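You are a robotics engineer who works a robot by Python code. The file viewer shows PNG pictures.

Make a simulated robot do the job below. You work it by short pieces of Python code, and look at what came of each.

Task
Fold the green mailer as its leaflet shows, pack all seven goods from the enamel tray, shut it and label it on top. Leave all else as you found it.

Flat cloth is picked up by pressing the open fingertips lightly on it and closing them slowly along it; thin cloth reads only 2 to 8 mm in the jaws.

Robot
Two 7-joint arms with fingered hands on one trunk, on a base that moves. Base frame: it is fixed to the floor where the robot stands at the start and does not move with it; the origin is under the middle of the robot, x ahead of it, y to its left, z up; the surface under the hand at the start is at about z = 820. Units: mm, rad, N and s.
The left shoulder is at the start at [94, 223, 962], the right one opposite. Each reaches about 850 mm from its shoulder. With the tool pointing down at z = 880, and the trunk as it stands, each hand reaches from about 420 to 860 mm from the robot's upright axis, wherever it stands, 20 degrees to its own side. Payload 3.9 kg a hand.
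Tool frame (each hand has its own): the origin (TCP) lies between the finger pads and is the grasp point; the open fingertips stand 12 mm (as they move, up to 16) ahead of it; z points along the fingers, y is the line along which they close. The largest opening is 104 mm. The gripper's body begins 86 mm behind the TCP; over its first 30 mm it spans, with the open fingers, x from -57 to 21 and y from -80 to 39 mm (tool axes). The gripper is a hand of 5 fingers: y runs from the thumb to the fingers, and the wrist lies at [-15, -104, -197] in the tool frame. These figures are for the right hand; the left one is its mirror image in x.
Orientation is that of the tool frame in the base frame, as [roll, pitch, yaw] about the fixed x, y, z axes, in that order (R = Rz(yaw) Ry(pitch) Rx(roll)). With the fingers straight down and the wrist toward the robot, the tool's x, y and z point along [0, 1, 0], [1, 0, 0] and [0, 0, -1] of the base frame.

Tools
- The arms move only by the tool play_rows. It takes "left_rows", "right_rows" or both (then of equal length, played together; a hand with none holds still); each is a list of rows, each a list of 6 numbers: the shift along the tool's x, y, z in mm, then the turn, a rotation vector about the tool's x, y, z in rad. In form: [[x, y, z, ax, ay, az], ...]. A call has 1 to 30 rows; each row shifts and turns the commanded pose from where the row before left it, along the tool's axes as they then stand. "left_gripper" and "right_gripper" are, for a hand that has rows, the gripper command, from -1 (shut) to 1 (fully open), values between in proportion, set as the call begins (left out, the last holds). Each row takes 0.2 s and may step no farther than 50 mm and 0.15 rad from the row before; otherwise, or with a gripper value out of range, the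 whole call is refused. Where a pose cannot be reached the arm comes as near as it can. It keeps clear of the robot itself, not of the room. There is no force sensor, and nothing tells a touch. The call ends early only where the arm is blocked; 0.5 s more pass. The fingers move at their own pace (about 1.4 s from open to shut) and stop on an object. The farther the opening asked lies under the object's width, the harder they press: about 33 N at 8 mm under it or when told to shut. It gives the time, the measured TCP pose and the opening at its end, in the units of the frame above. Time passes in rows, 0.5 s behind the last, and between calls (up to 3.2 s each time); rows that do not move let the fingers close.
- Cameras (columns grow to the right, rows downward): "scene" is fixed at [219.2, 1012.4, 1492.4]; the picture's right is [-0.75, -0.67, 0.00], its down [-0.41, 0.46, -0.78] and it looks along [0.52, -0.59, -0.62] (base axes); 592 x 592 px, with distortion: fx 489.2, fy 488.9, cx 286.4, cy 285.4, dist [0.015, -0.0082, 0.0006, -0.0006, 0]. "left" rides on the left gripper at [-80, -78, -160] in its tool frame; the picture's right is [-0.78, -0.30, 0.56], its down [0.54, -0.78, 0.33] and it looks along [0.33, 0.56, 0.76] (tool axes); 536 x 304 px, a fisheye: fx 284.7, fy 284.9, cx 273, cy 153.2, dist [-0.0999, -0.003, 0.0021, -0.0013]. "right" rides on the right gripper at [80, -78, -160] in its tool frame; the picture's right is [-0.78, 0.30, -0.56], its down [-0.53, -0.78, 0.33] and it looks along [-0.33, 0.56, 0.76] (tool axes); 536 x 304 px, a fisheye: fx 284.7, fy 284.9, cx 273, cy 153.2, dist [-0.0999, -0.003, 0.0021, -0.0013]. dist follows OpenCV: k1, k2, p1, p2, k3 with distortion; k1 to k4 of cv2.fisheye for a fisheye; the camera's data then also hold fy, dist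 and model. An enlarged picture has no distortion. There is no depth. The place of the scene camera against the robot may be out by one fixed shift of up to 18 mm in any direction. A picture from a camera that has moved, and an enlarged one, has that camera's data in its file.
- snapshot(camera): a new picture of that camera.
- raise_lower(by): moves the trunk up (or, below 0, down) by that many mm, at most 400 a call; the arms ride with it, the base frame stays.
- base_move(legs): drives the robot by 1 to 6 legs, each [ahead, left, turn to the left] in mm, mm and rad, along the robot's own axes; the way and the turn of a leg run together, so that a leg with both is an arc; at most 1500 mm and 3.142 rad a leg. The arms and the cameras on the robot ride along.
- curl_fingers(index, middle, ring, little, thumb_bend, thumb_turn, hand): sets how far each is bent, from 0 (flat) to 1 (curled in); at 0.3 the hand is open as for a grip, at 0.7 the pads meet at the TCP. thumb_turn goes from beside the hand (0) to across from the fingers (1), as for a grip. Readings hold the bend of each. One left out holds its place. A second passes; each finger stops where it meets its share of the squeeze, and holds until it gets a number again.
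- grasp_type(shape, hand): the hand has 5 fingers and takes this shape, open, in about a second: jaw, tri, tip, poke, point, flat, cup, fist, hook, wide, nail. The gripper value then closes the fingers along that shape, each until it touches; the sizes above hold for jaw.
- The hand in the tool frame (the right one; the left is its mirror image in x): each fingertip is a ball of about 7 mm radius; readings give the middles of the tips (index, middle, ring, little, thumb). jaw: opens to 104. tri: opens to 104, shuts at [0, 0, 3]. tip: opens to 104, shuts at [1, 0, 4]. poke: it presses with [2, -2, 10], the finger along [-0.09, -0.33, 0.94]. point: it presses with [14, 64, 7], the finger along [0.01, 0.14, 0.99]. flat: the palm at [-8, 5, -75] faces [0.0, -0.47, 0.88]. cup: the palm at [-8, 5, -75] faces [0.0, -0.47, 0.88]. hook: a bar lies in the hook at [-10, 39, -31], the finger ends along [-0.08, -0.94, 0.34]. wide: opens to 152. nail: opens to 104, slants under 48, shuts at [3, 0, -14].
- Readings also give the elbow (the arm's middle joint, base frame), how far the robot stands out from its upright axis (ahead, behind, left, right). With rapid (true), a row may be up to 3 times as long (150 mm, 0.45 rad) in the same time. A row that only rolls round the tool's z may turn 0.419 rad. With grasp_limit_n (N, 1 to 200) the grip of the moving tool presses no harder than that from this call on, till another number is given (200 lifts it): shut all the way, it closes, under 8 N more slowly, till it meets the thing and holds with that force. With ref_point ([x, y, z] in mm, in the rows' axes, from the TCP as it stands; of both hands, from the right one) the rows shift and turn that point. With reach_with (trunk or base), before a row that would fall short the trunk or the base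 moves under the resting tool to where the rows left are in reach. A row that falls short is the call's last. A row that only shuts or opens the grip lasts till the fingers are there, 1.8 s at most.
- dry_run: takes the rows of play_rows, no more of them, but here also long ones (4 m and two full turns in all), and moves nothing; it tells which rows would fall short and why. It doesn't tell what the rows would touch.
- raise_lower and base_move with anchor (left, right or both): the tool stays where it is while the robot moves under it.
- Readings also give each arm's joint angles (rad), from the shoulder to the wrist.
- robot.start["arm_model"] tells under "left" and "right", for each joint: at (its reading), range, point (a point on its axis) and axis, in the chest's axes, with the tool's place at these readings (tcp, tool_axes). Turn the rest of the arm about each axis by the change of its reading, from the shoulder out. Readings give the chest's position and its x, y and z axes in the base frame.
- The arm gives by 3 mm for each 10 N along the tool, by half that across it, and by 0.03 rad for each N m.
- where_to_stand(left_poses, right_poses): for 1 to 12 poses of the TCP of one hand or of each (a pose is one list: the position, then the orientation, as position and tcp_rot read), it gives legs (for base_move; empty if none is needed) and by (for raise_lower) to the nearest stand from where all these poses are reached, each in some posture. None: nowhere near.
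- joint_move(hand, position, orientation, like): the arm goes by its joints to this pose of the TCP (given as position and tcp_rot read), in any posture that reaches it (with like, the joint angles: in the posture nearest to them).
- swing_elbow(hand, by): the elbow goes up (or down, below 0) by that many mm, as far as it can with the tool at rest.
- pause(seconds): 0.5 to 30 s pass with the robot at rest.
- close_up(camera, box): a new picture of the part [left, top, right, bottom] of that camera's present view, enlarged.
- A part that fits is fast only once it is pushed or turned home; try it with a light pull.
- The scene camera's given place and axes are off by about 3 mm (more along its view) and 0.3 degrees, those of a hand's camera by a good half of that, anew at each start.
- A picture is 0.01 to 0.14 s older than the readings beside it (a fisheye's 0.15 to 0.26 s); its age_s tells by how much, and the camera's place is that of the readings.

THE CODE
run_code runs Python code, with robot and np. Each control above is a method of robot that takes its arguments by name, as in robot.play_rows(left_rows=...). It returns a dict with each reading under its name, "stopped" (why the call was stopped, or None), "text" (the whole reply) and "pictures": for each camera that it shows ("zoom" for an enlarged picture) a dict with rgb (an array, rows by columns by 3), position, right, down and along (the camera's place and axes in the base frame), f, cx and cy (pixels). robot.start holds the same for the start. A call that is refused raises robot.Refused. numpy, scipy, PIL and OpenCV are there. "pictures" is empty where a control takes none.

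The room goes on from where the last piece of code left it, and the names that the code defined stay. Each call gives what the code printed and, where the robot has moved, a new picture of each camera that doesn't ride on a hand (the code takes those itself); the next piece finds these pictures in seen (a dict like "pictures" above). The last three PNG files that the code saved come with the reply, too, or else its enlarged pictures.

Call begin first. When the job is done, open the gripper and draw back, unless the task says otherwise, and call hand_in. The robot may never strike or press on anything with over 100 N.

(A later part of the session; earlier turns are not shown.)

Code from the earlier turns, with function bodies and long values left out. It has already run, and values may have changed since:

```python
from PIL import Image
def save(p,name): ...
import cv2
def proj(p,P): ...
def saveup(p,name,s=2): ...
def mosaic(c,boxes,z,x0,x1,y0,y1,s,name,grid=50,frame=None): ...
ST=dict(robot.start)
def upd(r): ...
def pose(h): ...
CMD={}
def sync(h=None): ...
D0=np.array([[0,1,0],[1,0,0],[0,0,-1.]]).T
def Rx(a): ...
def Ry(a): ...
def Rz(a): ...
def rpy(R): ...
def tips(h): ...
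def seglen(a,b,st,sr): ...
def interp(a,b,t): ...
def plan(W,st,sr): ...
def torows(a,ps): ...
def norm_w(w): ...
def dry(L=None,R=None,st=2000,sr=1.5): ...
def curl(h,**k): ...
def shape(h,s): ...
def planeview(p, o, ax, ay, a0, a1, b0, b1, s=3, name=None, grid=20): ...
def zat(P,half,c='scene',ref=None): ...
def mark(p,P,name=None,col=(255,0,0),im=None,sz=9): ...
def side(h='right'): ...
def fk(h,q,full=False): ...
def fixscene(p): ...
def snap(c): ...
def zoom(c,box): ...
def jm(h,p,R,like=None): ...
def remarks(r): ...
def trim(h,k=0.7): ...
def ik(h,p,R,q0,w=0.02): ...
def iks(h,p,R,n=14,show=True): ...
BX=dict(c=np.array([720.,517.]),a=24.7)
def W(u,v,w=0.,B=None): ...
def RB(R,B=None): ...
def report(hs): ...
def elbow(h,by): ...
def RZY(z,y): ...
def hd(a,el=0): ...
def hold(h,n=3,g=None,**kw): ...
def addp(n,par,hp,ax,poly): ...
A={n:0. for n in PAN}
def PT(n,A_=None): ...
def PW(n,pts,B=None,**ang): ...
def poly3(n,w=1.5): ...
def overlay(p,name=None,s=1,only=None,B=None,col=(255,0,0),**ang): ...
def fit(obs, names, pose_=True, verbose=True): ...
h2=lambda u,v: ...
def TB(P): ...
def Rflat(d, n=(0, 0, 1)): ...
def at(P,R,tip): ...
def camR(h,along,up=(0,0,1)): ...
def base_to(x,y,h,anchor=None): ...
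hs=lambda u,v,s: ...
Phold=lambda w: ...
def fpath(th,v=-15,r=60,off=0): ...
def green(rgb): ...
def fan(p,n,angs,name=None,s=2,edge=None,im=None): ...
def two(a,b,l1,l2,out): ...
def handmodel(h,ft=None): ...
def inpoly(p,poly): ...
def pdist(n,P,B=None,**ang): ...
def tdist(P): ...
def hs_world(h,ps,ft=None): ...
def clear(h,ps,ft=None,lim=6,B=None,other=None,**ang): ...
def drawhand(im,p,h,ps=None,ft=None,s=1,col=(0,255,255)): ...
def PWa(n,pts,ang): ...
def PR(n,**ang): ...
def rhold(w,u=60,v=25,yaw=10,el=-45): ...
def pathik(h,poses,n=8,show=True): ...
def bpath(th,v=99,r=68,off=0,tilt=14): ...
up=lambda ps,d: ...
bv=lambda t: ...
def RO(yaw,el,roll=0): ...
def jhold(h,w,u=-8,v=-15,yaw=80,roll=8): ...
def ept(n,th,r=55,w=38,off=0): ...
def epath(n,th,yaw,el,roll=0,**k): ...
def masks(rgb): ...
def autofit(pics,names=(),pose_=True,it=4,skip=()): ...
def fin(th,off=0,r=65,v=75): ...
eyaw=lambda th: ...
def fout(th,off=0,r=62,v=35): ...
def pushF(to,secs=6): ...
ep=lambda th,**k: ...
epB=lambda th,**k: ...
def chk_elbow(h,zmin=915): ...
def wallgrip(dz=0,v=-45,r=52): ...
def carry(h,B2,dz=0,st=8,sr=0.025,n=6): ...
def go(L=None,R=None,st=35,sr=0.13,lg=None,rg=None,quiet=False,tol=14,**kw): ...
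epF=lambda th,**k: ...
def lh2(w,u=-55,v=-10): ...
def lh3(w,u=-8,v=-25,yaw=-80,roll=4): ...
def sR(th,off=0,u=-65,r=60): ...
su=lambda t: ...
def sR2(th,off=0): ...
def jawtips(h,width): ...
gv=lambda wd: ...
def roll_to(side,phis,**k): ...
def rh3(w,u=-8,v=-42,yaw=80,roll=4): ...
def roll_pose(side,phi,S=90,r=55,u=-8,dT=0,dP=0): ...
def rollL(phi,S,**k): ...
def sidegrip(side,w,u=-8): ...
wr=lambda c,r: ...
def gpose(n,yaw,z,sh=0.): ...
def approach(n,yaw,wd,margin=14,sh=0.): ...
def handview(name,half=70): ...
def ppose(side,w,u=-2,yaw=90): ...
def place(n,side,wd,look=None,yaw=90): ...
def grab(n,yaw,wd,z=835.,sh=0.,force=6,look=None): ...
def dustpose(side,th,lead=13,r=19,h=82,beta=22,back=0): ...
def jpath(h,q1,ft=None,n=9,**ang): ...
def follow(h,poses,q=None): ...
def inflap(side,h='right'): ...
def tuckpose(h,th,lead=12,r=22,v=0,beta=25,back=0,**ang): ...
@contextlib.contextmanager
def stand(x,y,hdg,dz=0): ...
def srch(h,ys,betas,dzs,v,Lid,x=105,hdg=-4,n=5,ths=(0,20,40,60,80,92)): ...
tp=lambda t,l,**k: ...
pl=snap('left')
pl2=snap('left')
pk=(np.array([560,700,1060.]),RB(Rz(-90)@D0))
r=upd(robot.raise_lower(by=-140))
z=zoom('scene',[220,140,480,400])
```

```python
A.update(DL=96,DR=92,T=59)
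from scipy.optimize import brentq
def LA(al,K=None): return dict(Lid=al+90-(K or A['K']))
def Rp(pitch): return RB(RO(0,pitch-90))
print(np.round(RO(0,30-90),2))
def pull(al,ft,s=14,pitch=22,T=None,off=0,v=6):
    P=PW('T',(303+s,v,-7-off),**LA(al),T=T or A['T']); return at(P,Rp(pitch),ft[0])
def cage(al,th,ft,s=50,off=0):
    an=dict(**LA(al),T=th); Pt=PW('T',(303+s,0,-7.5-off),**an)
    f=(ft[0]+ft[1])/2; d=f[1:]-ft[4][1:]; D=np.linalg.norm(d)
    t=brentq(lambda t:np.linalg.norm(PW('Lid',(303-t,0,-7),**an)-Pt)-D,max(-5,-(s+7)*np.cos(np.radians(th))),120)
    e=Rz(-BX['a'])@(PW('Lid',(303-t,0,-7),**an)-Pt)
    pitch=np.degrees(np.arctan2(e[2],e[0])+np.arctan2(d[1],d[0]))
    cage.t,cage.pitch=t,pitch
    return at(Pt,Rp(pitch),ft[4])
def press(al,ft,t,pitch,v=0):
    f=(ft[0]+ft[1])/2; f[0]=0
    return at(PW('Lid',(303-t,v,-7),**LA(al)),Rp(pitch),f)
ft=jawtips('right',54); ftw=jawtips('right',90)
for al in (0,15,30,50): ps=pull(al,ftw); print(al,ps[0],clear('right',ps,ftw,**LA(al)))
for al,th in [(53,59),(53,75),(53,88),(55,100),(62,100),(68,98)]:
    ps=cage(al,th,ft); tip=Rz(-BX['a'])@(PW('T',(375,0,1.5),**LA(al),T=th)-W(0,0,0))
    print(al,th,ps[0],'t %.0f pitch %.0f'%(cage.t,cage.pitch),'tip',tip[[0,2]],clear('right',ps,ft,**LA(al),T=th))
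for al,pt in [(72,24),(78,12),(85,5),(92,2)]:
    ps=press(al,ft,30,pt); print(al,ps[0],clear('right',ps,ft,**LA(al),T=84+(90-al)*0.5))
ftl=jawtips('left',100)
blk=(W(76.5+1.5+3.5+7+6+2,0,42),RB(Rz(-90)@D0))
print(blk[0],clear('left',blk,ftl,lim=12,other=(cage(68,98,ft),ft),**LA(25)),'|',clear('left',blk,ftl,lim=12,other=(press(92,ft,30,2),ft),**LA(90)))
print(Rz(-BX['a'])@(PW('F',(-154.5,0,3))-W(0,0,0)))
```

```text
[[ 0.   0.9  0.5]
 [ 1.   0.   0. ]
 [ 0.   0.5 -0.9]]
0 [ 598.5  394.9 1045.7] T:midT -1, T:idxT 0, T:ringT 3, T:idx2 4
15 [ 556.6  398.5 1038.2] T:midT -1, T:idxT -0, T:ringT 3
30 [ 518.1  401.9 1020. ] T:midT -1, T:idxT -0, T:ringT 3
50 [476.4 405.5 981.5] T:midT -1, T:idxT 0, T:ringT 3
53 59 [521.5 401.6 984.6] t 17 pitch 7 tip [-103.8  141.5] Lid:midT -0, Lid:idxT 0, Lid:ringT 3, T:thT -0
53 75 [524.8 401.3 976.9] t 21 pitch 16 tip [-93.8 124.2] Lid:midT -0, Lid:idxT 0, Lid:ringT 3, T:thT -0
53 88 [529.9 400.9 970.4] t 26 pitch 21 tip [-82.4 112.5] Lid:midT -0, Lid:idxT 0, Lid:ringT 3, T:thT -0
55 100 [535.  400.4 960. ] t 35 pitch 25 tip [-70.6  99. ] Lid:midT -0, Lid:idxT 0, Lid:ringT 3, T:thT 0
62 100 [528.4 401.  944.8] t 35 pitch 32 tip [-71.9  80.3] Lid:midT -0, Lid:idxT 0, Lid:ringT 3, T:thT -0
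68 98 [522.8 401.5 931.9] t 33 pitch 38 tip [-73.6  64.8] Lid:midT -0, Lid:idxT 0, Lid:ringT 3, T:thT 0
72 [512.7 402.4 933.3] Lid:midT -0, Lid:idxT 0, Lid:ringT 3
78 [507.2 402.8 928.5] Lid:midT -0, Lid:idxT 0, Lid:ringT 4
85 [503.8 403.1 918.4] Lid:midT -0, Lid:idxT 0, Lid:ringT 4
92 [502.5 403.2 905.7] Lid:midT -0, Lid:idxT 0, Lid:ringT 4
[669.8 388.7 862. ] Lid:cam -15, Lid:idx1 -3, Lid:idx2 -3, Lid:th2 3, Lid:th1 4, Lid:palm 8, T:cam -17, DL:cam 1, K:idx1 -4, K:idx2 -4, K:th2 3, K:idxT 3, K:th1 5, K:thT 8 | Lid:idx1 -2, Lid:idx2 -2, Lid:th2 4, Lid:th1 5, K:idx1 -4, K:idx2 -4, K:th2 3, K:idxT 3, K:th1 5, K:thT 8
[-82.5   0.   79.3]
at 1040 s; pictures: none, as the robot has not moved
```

```python
def blocker(gap=1,w=34,tilt=10,v=0):
    R=RB(Ry(tilt)@Rz(-90)@D0)
    return at(PW('K',(76.5+w,v-57,-7-gap)),R,ftl[0])
blk=blocker(); print(blk[0],blk[1][:,2],clear('left',blk,ftl,lim=12,other=(cage(53,88,ft),ft),**LA(53)))
rs=[up(pull(0,ftw),(0,0,50))]+[pull(a,ftw) for a in (0,25,50)]+[cage(53,59,ft),cage(55,100,ft),cage(68,98,ft),press(78,ft,30,12),press(92,ft,30,2)]
for x,y,hg in [(116,404,-16),(70,420,-16),(70,480,-24),(90,480,-10)]:
    with stand(x,y,hg):
        print('--',x,y,hg)
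        a=pathik('right',rs,n=4,show=False); b=pathik('left',[up(blk,(20,60,100)),up(blk,(20,0,0)),blk],n=4,show=False)
        for res in (a,b):
            print((res[0][0],'%.2f'%res[0][1],np.round(res[0][2][0],2).tolist(),np.round(res[0][2][-1],2).tolist(),res[0][3][0],res[0][3][-1]) if res else 'none')
print(robot.where_to_stand(left_poses=[list(map(float,blk[0]))+rpy(blk[1])],right_poses=[list(map(float,p))+rpy(R) for p,R in rs])['text'])
```

```text
[668.1 388.8 856.7] [-0.2  0.  -1. ] Lid:idx1 2, Lid:idx2 4, Lid:th1 8, Lid:th2 8, K:idx2 1, K:idxT 1, K:idx1 1, K:th2 7, K:thT 7, K:th1 8
-- 116 404 -16
(True, '0.21', [2.38, 0.07, -1.44, 1.73, -1.98, 1.57, -1.63], [2.29, 0.02, -1.69, 2.05, -1.82, 1.43, -1.24], array([ 374.6,   97.4, 1213.4]), array([ 395.7,  107.3, 1184.9]))
(True, '0.61', [2.16, 0.77, -1.82, 1.3, -0.72, 1.37, 2.29], [1.88, 0.73, -1.67, 1.43, -0.93, 1.17, 2.39], array([ 518.2,  745.4, 1114. ]), array([ 539. ,  727. , 1051.3]))
-- 70 420 -16
(True, '0.31', [2.3, 0.07, -1.45, 1.61, -2.05, 1.51, -1.75], [2.23, 0.07, -1.71, 1.94, -1.87, 1.39, -1.39], array([ 340.9,  107.9, 1192.8]), array([ 354.5,  104.7, 1166.7]))
(True, '0.56', [2.12, 0.61, -1.85, 1.0, -0.66, 1.45, 2.16], [1.85, 0.59, -1.64, 1.15, -0.9, 1.26, 2.28], array([ 492.2,  710.9, 1115.8]), array([ 508. ,  699. , 1046.8]))
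-- 70 480 -24
(True, '0.30', [2.33, 0.09, -1.49, 1.6, 1.15, -1.34, 1.31], [2.11, 0.12, -1.62, 1.94, 1.19, -1.4, 1.57], array([ 288.1,  128.3, 1199.4]), array([ 313.4,  106.5, 1131.3]))
(True, '0.61', [2.14, 0.73, -1.84, 1.13, -0.72, 1.37, 2.3], [1.86, 0.68, -1.65, 1.24, -0.94, 1.18, 2.39], array([ 520.5,  747.9, 1113.2]), array([ 537.6,  725.9, 1047.9]))
-- 90 480 -10
(True, '0.08', [2.29, 0.37, -1.42, 1.87, -2.03, 1.59, -1.74], [2.25, 0.37, -1.74, 2.2, -1.88, 1.44, -1.35], array([ 363.6,  104. , 1182.2]), array([ 373. ,  102.6, 1164.6]))
(True, '0.62', [2.11, 0.33, -1.88, 0.88, -0.58, 1.39, 2.19], [1.85, 0.29, -1.65, 0.99, -0.88, 1.23, 2.31], array([ 500.6,  724.7, 1124. ]), array([ 516.4,  707.4, 1049.3]))
legs: []
by: 0.0
at 1040 s; pictures: scene
```

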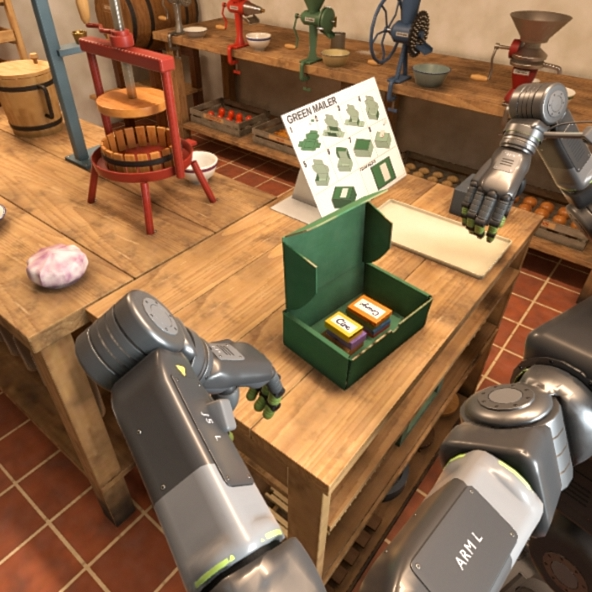

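```python
base_to(70,440,np.radians(-16))
hold('right',4,gv(90)); ftw=np.array(ST['right_fingertips']); print(ftw)
a0=up(pull(0,ftw),(-20,0,75))
go(R=[up(CMD['right'],(40,40,120))])
for t in np.linspace(0,1,6): print(clear('right',interp(CMD['right'],a0,t),lim=25))
dry(R=[a0]+[pull(a,ftw) for a in (0,25,50)]+[cage(53,59,ft),cage(55,100,ft),cage(68,98,ft),press(78,ft,30,12),press(92,ft,30,2)])
```

```text
[] None [68.1, 439.6, -0.277]
[[  6.8  51.6   4.8]
 [-12.2  51.7   4.1]
 [-28.4  52.4   0.1]
 [-43.   51.6 -16.1]
 [ -0.5 -53.1   2.9]]
right at [ 438.6  248.1 1130.1] err [-0.7  0.2  1.3] rot 0.001 w 91.2 elb [ 306.   -3. 1108.] q [2.01, 0.48, -0.88, 1.47, 2.2, -1.84, -0.5]






every row is in reach
right fingertips at the last pose, as now bent (base frame): [[554.0, 406.0, 905.0], [553.0, 387.0, 905.0], [551.0, 371.0, 909.0], [549.0, 356.0, 925.0], [449.0, 408.0, 902.0]]
at 1044 s; pictures: scene
```

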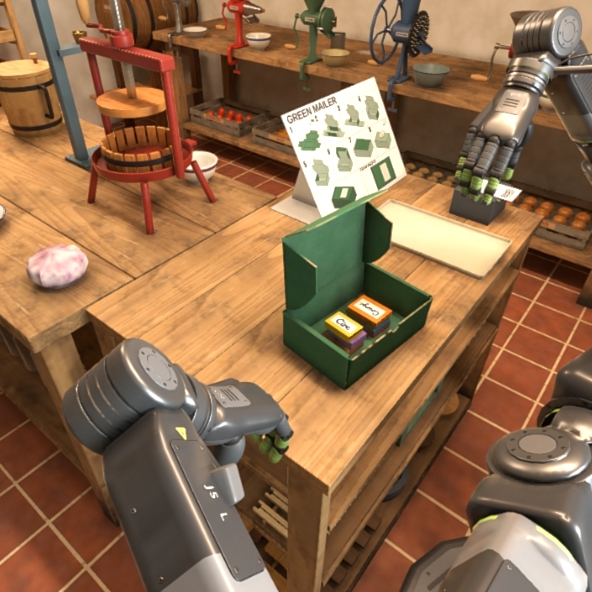

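```python
go(R=[a0],st=25)
go(R=[pull(-3,ftw,s=16,off=8)],st=15)
z0=zoom('scene',[220,140,480,400]); im=overlay(z0,None,1.5)
for P in tips('right'):
    uv=(proj(z0,P)[0]+.5)*1.5-.5; cv2.circle(im,(int(uv[0]),int(uv[1])),int(7*z0['f']*1.5/np.linalg.norm(P-z0['position'])),(255,255,0),1)
Image.fromarray(im).save('z0.png')
go(R=[pull(a,ftw,s=16,off=-1) for a in (-3,2,8,14,20,26)],st=8)
A.update(LA(26))
z=zoom('scene',[220,140,480,400]); autofit([z],['K','Lid','T'],skip=('DL',)); overlay(z,'z.png',2)
pr=snap('right'); overlay(pr,'r.png',2)
```

```text
right at [ 577.3  393.1 1122.3] err [-0.9 -1.  -0.1] rot 0.009 w 91.2 elb [ 332.  104. 1195.] q [2.31, 0.15, -1.36, 1.69, 1.12, -1.58, 1.35]
right at [ 607.5  393.6 1057.1] err [-2.   0.5  1.7] rot 0.007 w 91.2 elb [ 348.  100. 1164.] q [2.22, 0.14, -1.48, 1.72, 1.01, -1.49, 1.43]
right at [ 524.4  401.6 1029.7] err [-1.   1.2  3. ] rot 0.012 w 91.0 elb [ 344.   97. 1170.] q [2.22, 0.17, -1.44, 2.03, 1.02, -1.67, 1.65]
fit c [572.3 397.8] a -4.7 {'K': 90.6, 'Lid': 21.2, 'T': 76.4} med res 0.8 203
at 1053 s; pictures: scene, z0.png, z.png, r.png
```

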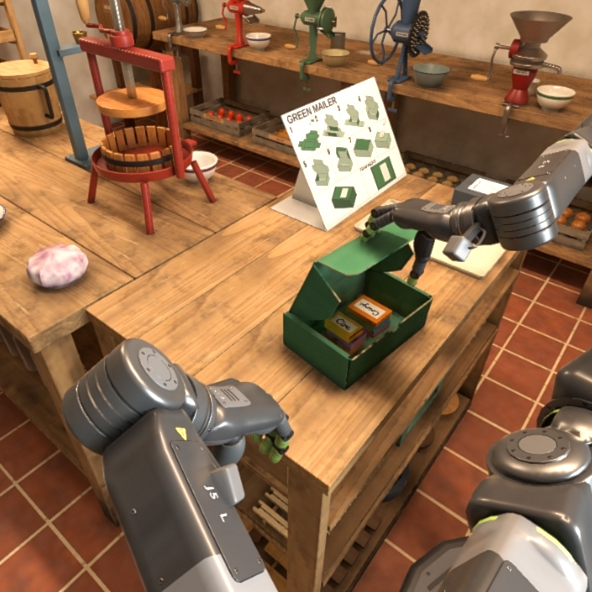

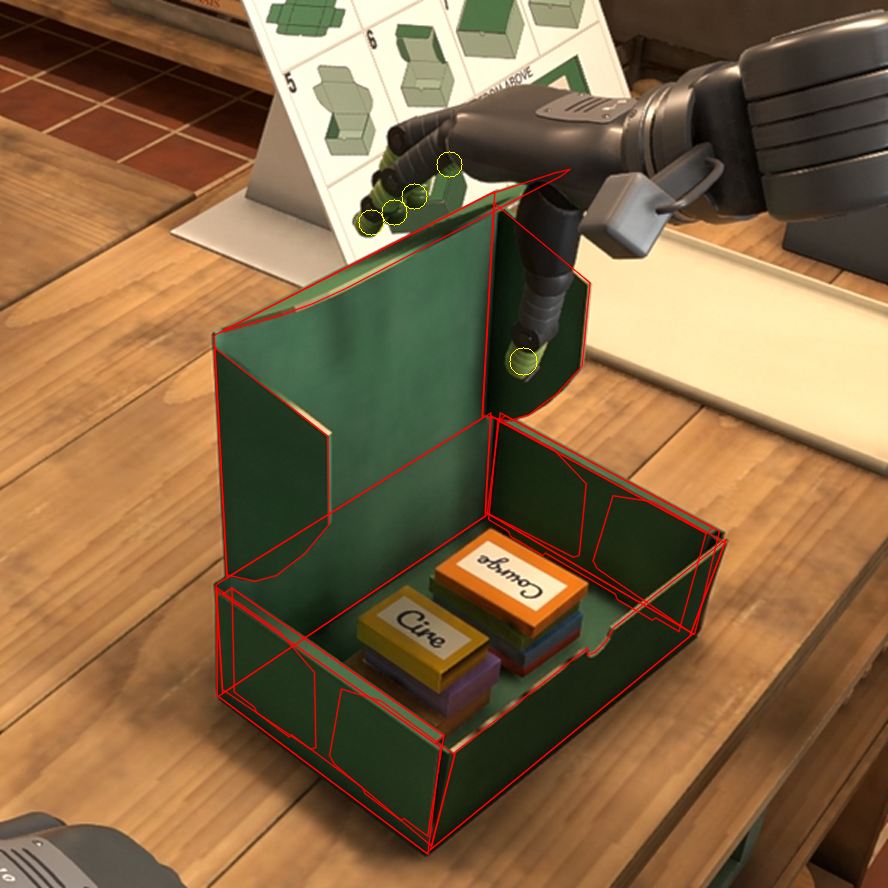

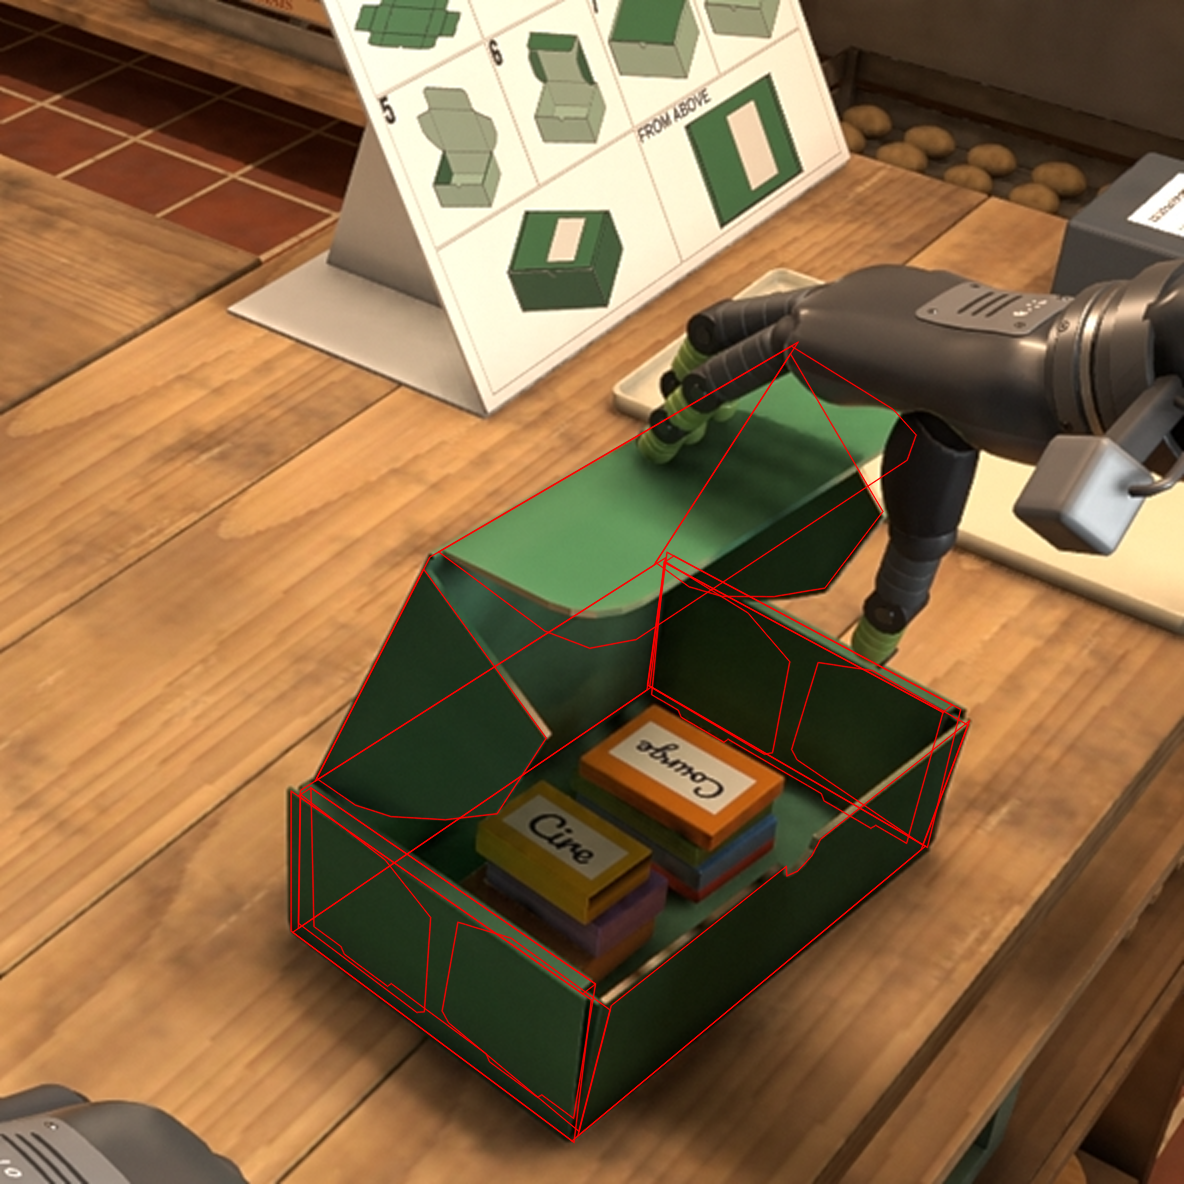

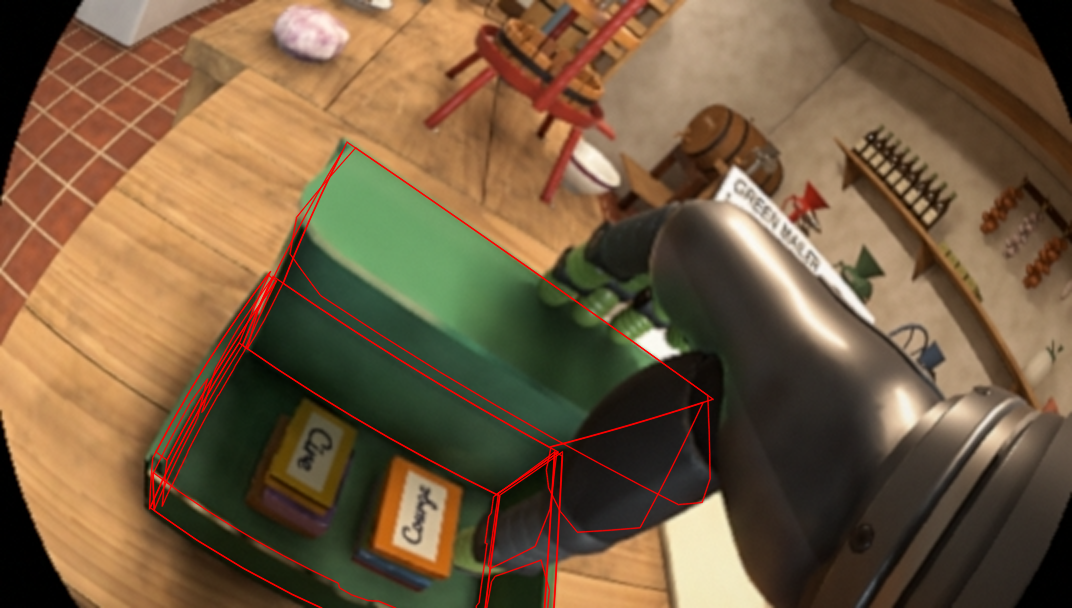

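```python
A['T']=64
za=zat(W(55,-108,85),24); save(za,'a.png')
zb=zat(W(55,108,85),28); save(zb,'b.png')
pz=zat(W(55,-108,85),45,'right',pr); save(pz,'c.png')
```

```text
at 1053 s; pictures: a.png, b.png, c.png
```

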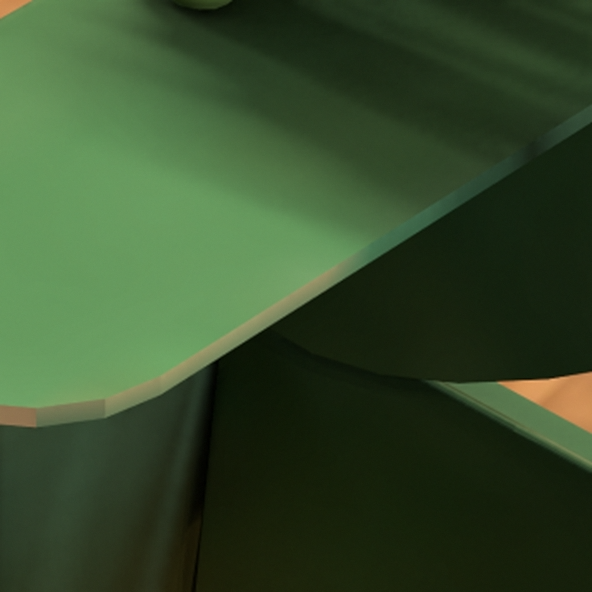

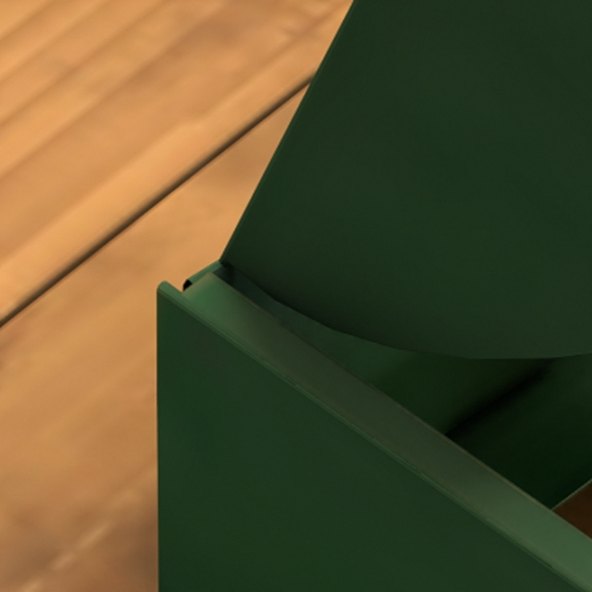

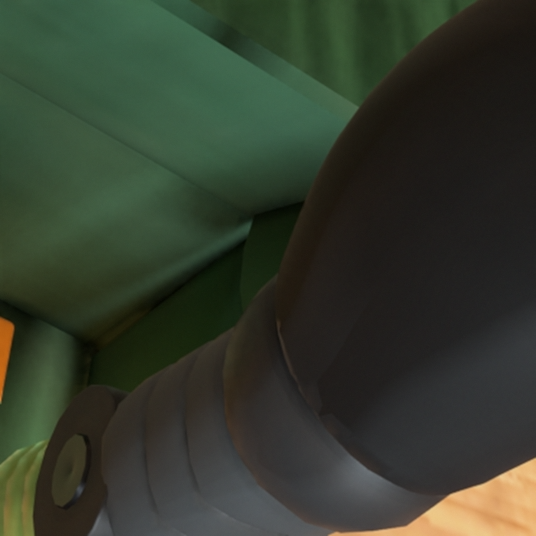

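```python
A.update(K=90,T=62)
go(R=[pull(a,ftw,s=14,off=0) for a in (26,32,38,44,51)],st=8)
A.update(LA(51))
z=zoom('scene',[220,140,480,400]); autofit([z],['K','Lid'],skip=('DL','T')); overlay(z,'z0.png',1.5)
upd(robot.pause(seconds=2))
go(R=[pull(a,ftw,s=14,off=o) for a,o in ((44,2),(35,4),(26,8),(22,25))],st=12)
A.update(LA(22),T=59)
z=zoom('scene',[220,140,480,400]); autofit([z],['K','Lid'],skip=('DL','T')); overlay(z,'z.png',2)
```

```text
right at [465.2 405.  983.3] err [-2.2 -0.7  3.1] rot 0.010 w 91.1 elb [ 345.  109. 1176.] q [2.26, 0.13, -1.5, 2.24, 1.05, -1.74, 1.91]
fit c [573.1 397.8] a -5.4 {'K': 91.3, 'Lid': 47.8} med res 0.4 222
right at [ 531.5  400.  1058.3] err [-0.6 -0.9  1.3] rot 0.005 w 91.1 elb [ 333.   96. 1191.] q [2.3, 0.17, -1.44, 1.95, 1.1, -1.62, 1.6]
fit c [572.9 397.7] a -5.0 {'K': 91.2, 'Lid': 29.9} med res 0.8 191
at 1061 s; pictures: scene, z0.png, z.png
```

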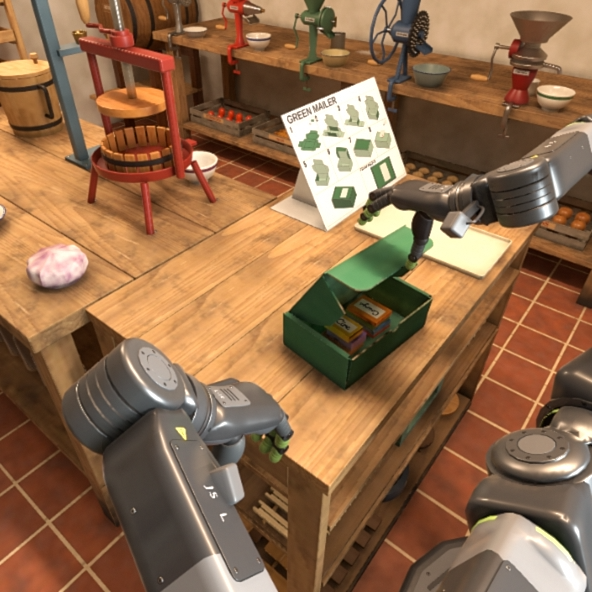

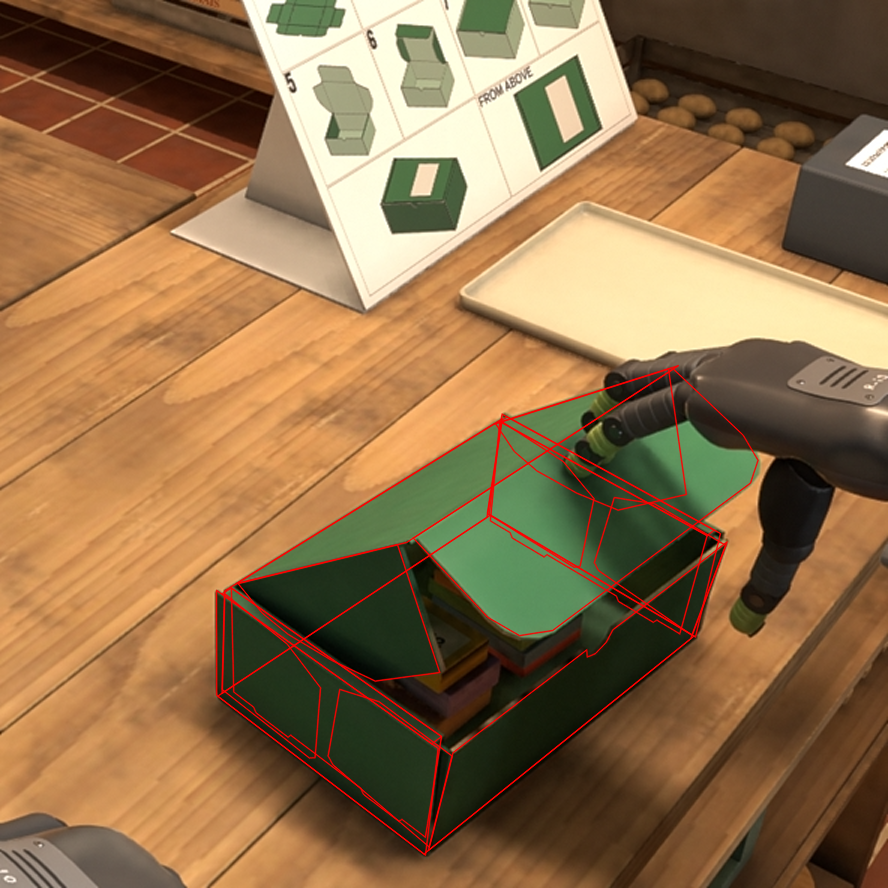

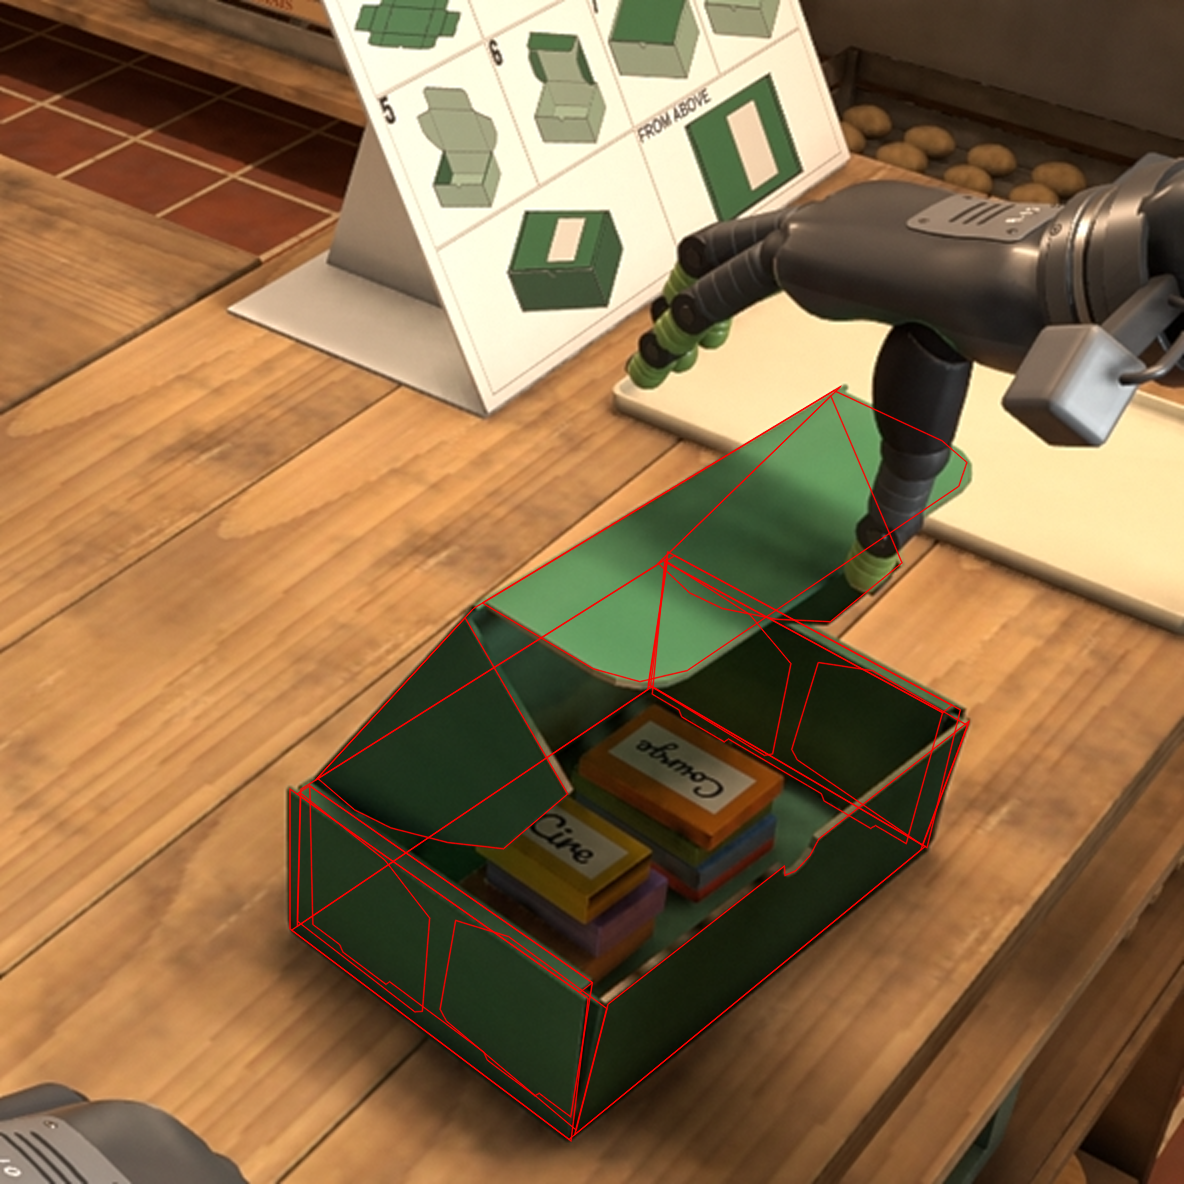

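```python
go(R=[up(CMD['right'],(0,0,15))])
hold('right',5,gv(54)); ft=np.array(ST['right_fingertips']); print(ft)
A['T']=60
seq=[up(cage(29,60,ft,off=4),(5,0,15))]
for al,th,o in [(29,60,4),(38,60,3),(50,60,2),(50,75,0),(50,88,0),(54,102,0),(62,102,0),(68,100,0)]:
    ps=cage(al,th,ft,off=o); seq.append(ps); tip=Rz(-BX['a'])@(PW('T',(375,0,1.5),**LA(al),T=th)-W(0,0,0))
    print(al,th,ps[0],'t %.0f pitch %.0f'%(cage.t,cage.pitch),'tip',tip[[0,2]],clear('right',ps,ft,**LA(al),T=th))
dry(R=seq)
```

```text
right at [ 531.3  400.8 1072. ] err [-0.8 -0.1 -0. ] rot 0.005 w 91.1 elb [ 327.   99. 1194.] q [2.31, 0.17, -1.42, 1.92, 1.12, -1.62, 1.57]
[[  6.6  33.8   3.7]
 [-11.3  34.1   4.1]
 [-26.2  34.6   0.6]
 [-43.2  36.7 -11.2]
 [  0.  -35.2   3.7]]
29 60 [ 560.1  398.8 1034.7] t 16 pitch -20 tip [-69.4 210.6] Lid:midT -0, Lid:idxT 0, Lid:ringT 3, T:thT 4
38 60 [ 540.2  400.5 1018.6] t 16 pitch -10 tip [-88.2 186.4] Lid:midT -0, Lid:idxT 0, Lid:ringT 3, T:thT 3
50 60 [518.  402.5 993. ] t 17 pitch 2 tip [-107.   150.1] Lid:midT -0, Lid:idxT 0, Lid:ringT 3, T:thT 2
50 75 [521.3 402.2 984.5] t 21 pitch 12 tip [-98.3 133.5] Lid:midT -0, Lid:idxT 0, Lid:ringT 3, T:thT -0
50 88 [526.1 401.8 977.7] t 27 pitch 17 tip [-87.5 121.3] Lid:idxT -0, Lid:midT 0, Lid:ringT 2, T:thT -0
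54 102 [529.7 401.4 961.8] t 37 pitch 23 tip [-75.  100.8] Lid:idxT -0, Lid:midT 0, Lid:ringT 2, T:thT -0
62 102 [522.1 402.1 944.7] t 37 pitch 31 tip [-76.6  79.7] Lid:idxT -0, Lid:midT 0, Lid:ringT 2, T:thT 0
68 100 [516.3 402.6 932. ] t 35 pitch 37 tip [-78.3  64.4] Lid:idxT -0, Lid:midT 0, Lid:ringT 2, T:thT 0
every row is in reach
right fingertips at the last pose, as now bent (base frame): [[545.0, 406.0, 950.0], [544.0, 389.0, 950.0], [541.0, 373.0, 954.0], [534.0, 358.0, 965.0], [490.0, 405.0, 909.0]]
at 1064 s; pictures: scene
```

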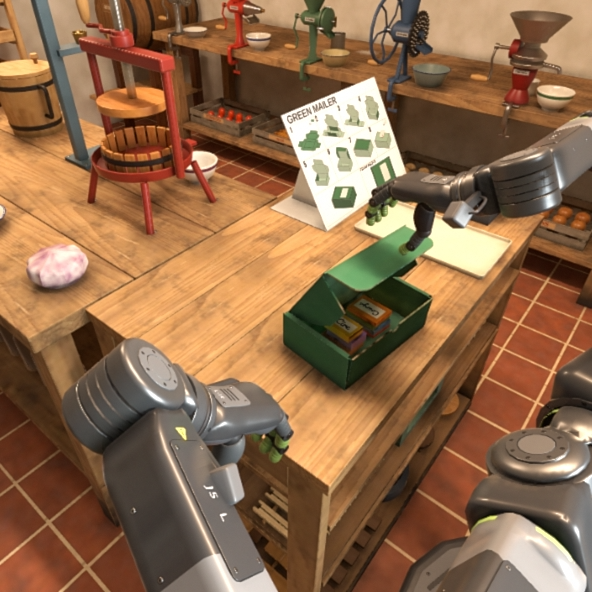

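```python
def blocker(gap=1,w=34,tilt=12,v=0,K=86):
    R=RB(Rz(-2.5)@Ry(tilt)@Rz(-90)@D0)
    return at(PW('K',(76.5+w,v-57,-7-gap),K=K),R,ftl[0])
go(R=[seq[0]],st=20)
go(R=[cage(28,60,ft,off=3),cage(34,61,ft,off=0),cage(42,63,ft,off=0),cage(50,64,ft,off=0)],st=8)
A.update(LA(50),T=63)
z=zoom('scene',[240,200,460,420]); autofit([z],['K','Lid','T'],skip=('DL',)); overlay(z,'z.png',2)
hold('left',4,gv(100)); ftl=np.array(ST['left_fingertips']); print(ftl)
blk=blocker(); 
way=[up(blk,(-30,210,130)),up(blk,(35,110,80)),up(blk,(30,0,50)),up(blk,(15,0,0))]
prev=CMD['left']
for w_ in way+[blk]:
    for t in (0.33,0.66,1): print(clear('left',interp(prev,w_,t),ftl,lim=12,other=(pose('right'),None)))
    prev=w_
dry(L=way+[blk])
```

```text
right at [ 564.5  398.5 1051.8] err [-0.6 -0.3  2.1] rot 0.005 w 52.9 elb [ 364.  154. 1162.] q [2.19, -0.03, -1.34, 1.15, 1.62, -1.77, 1.02]
right at [517.7 402.7 990.6] err [-1.4  0.3  0.7] rot 0.006 w 54.3 elb [ 345.  100. 1165.] q [2.21, 0.16, -1.48, 1.9, 1.27, -1.57, 1.57]
fit c [572.6 397.9] a -5.3 {'K': 90.7, 'Lid': 49.0, 'T': 58.9} med res 0.5 219
[[ -6.2  56.8   3.4]
 [ 10.3  56.6   3.7]
 [ 27.5  56.8  -0.2]
 [ 43.1  55.4 -18.5]
 [  0.7 -58.    2.4]]













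K:idxT 9, K:idx2 10
Lid:idx1 11, Lid:idx2 11, K:idxT 4, K:idx2 5, K:idx1 9
every row is in reach
left fingertips at the last pose, as now bent (base frame): [[655.0, 333.0, 855.0], [672.0, 331.0, 850.0], [688.0, 329.0, 851.0], [707.0, 328.0, 865.0], [677.0, 446.0, 855.0]]
at 1076 s; pictures: scene, z.png
```

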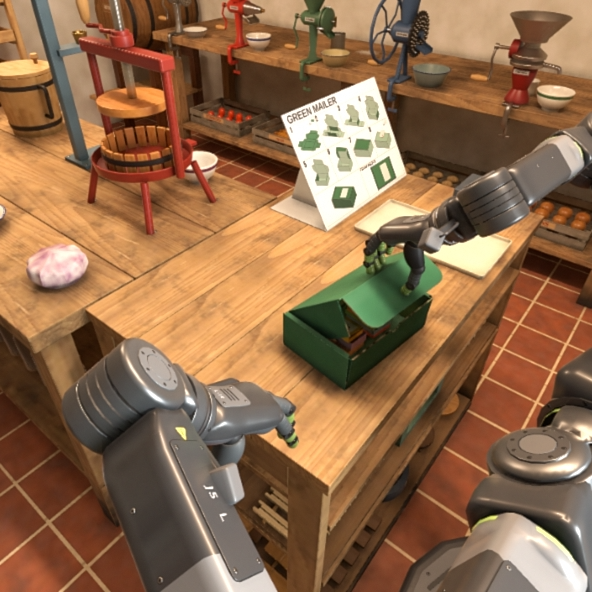

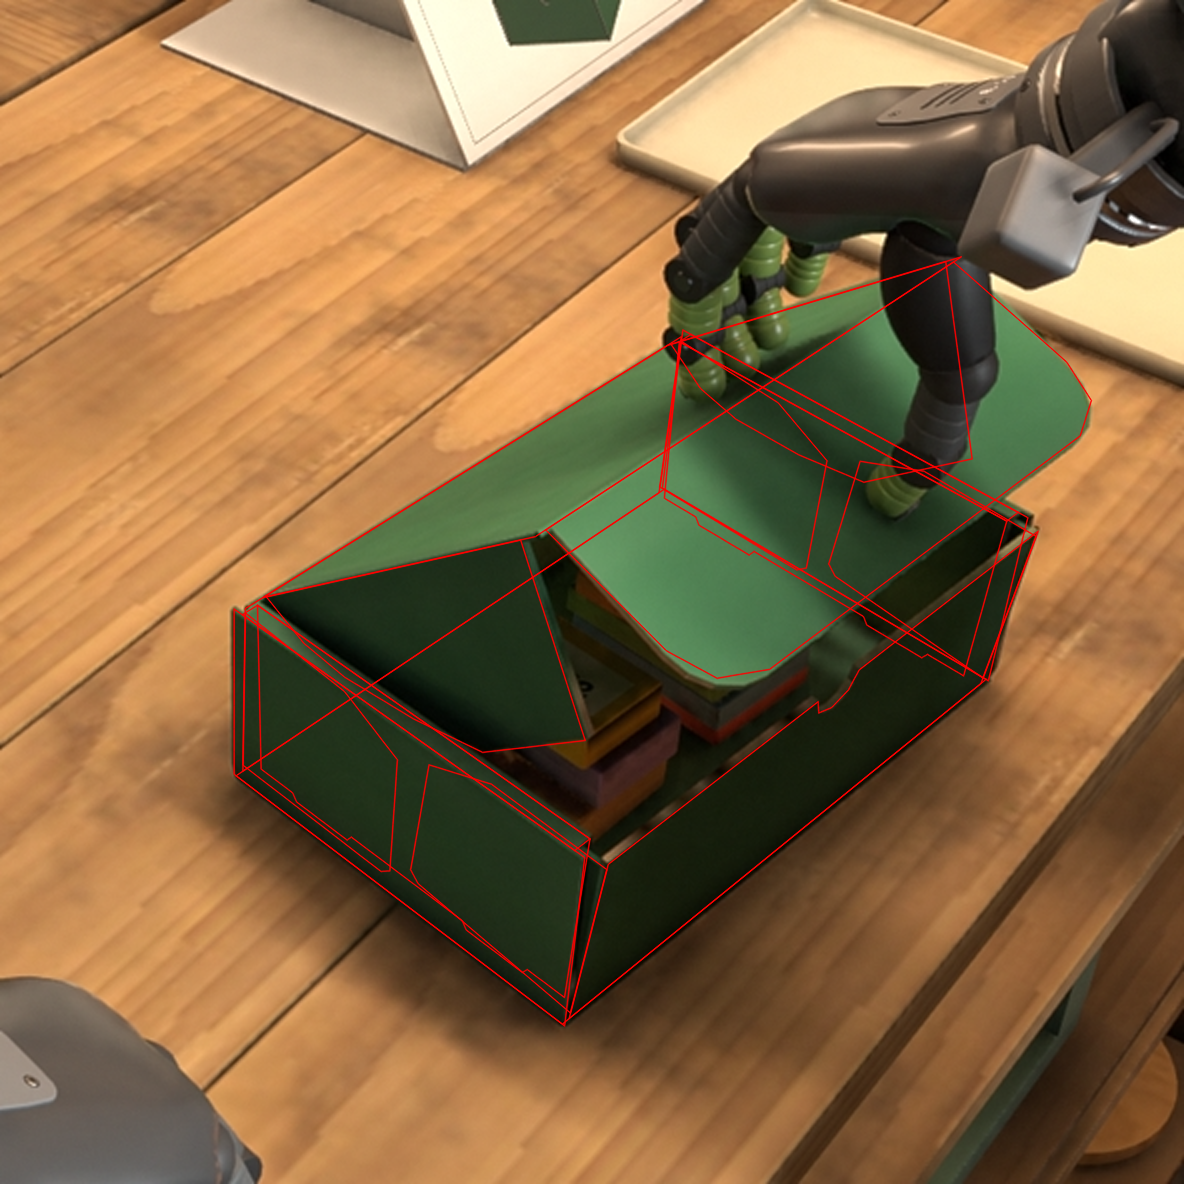

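```python
blk=blocker(gap=0,K=88)
way=[up(blk,(-30,210,130)),up(blk,(35,110,80)),up(blk,(30,0,50)),up(blk,(15,0,0))]
go(L=way,st=30); go(L=[blk],st=5)
go(R=[cage(50,t,ft) for t in (68,74,80,86)],st=6)
A['T']=84
z=zoom('scene',[280,220,460,400]); pr=snap('right'); pl=snap('left')
overlay(z,'z.png',2); overlay(pr,'r.png',2); overlay(pl,'l.png',2)
```

```text
left at [681.8 390.  857.2] err [-0.8  1.4 -0. ] rot 0.004 w 94.5 elb [514. 670. 990.] q [1.63, 0.43, -1.13, 0.96, -1.27, 1.54, 2.31]
left at [667.1 388.1 857.7] err [-0.5 -0.5  0.5] rot 0.003 w 94.5 elb [514. 684. 986.] q [1.61, 0.46, -1.13, 1.06, -1.27, 1.52, 2.37]
right at [523.2 401.9 979.4] err [-2.4 -0.4  0.6] rot 0.006 w 54.5 elb [ 347.  100. 1164.] q [2.21, 0.15, -1.54, 2.03, 1.06, -1.59, 1.72]
at 1083 s; pictures: scene, z.png, r.png, l.png
```

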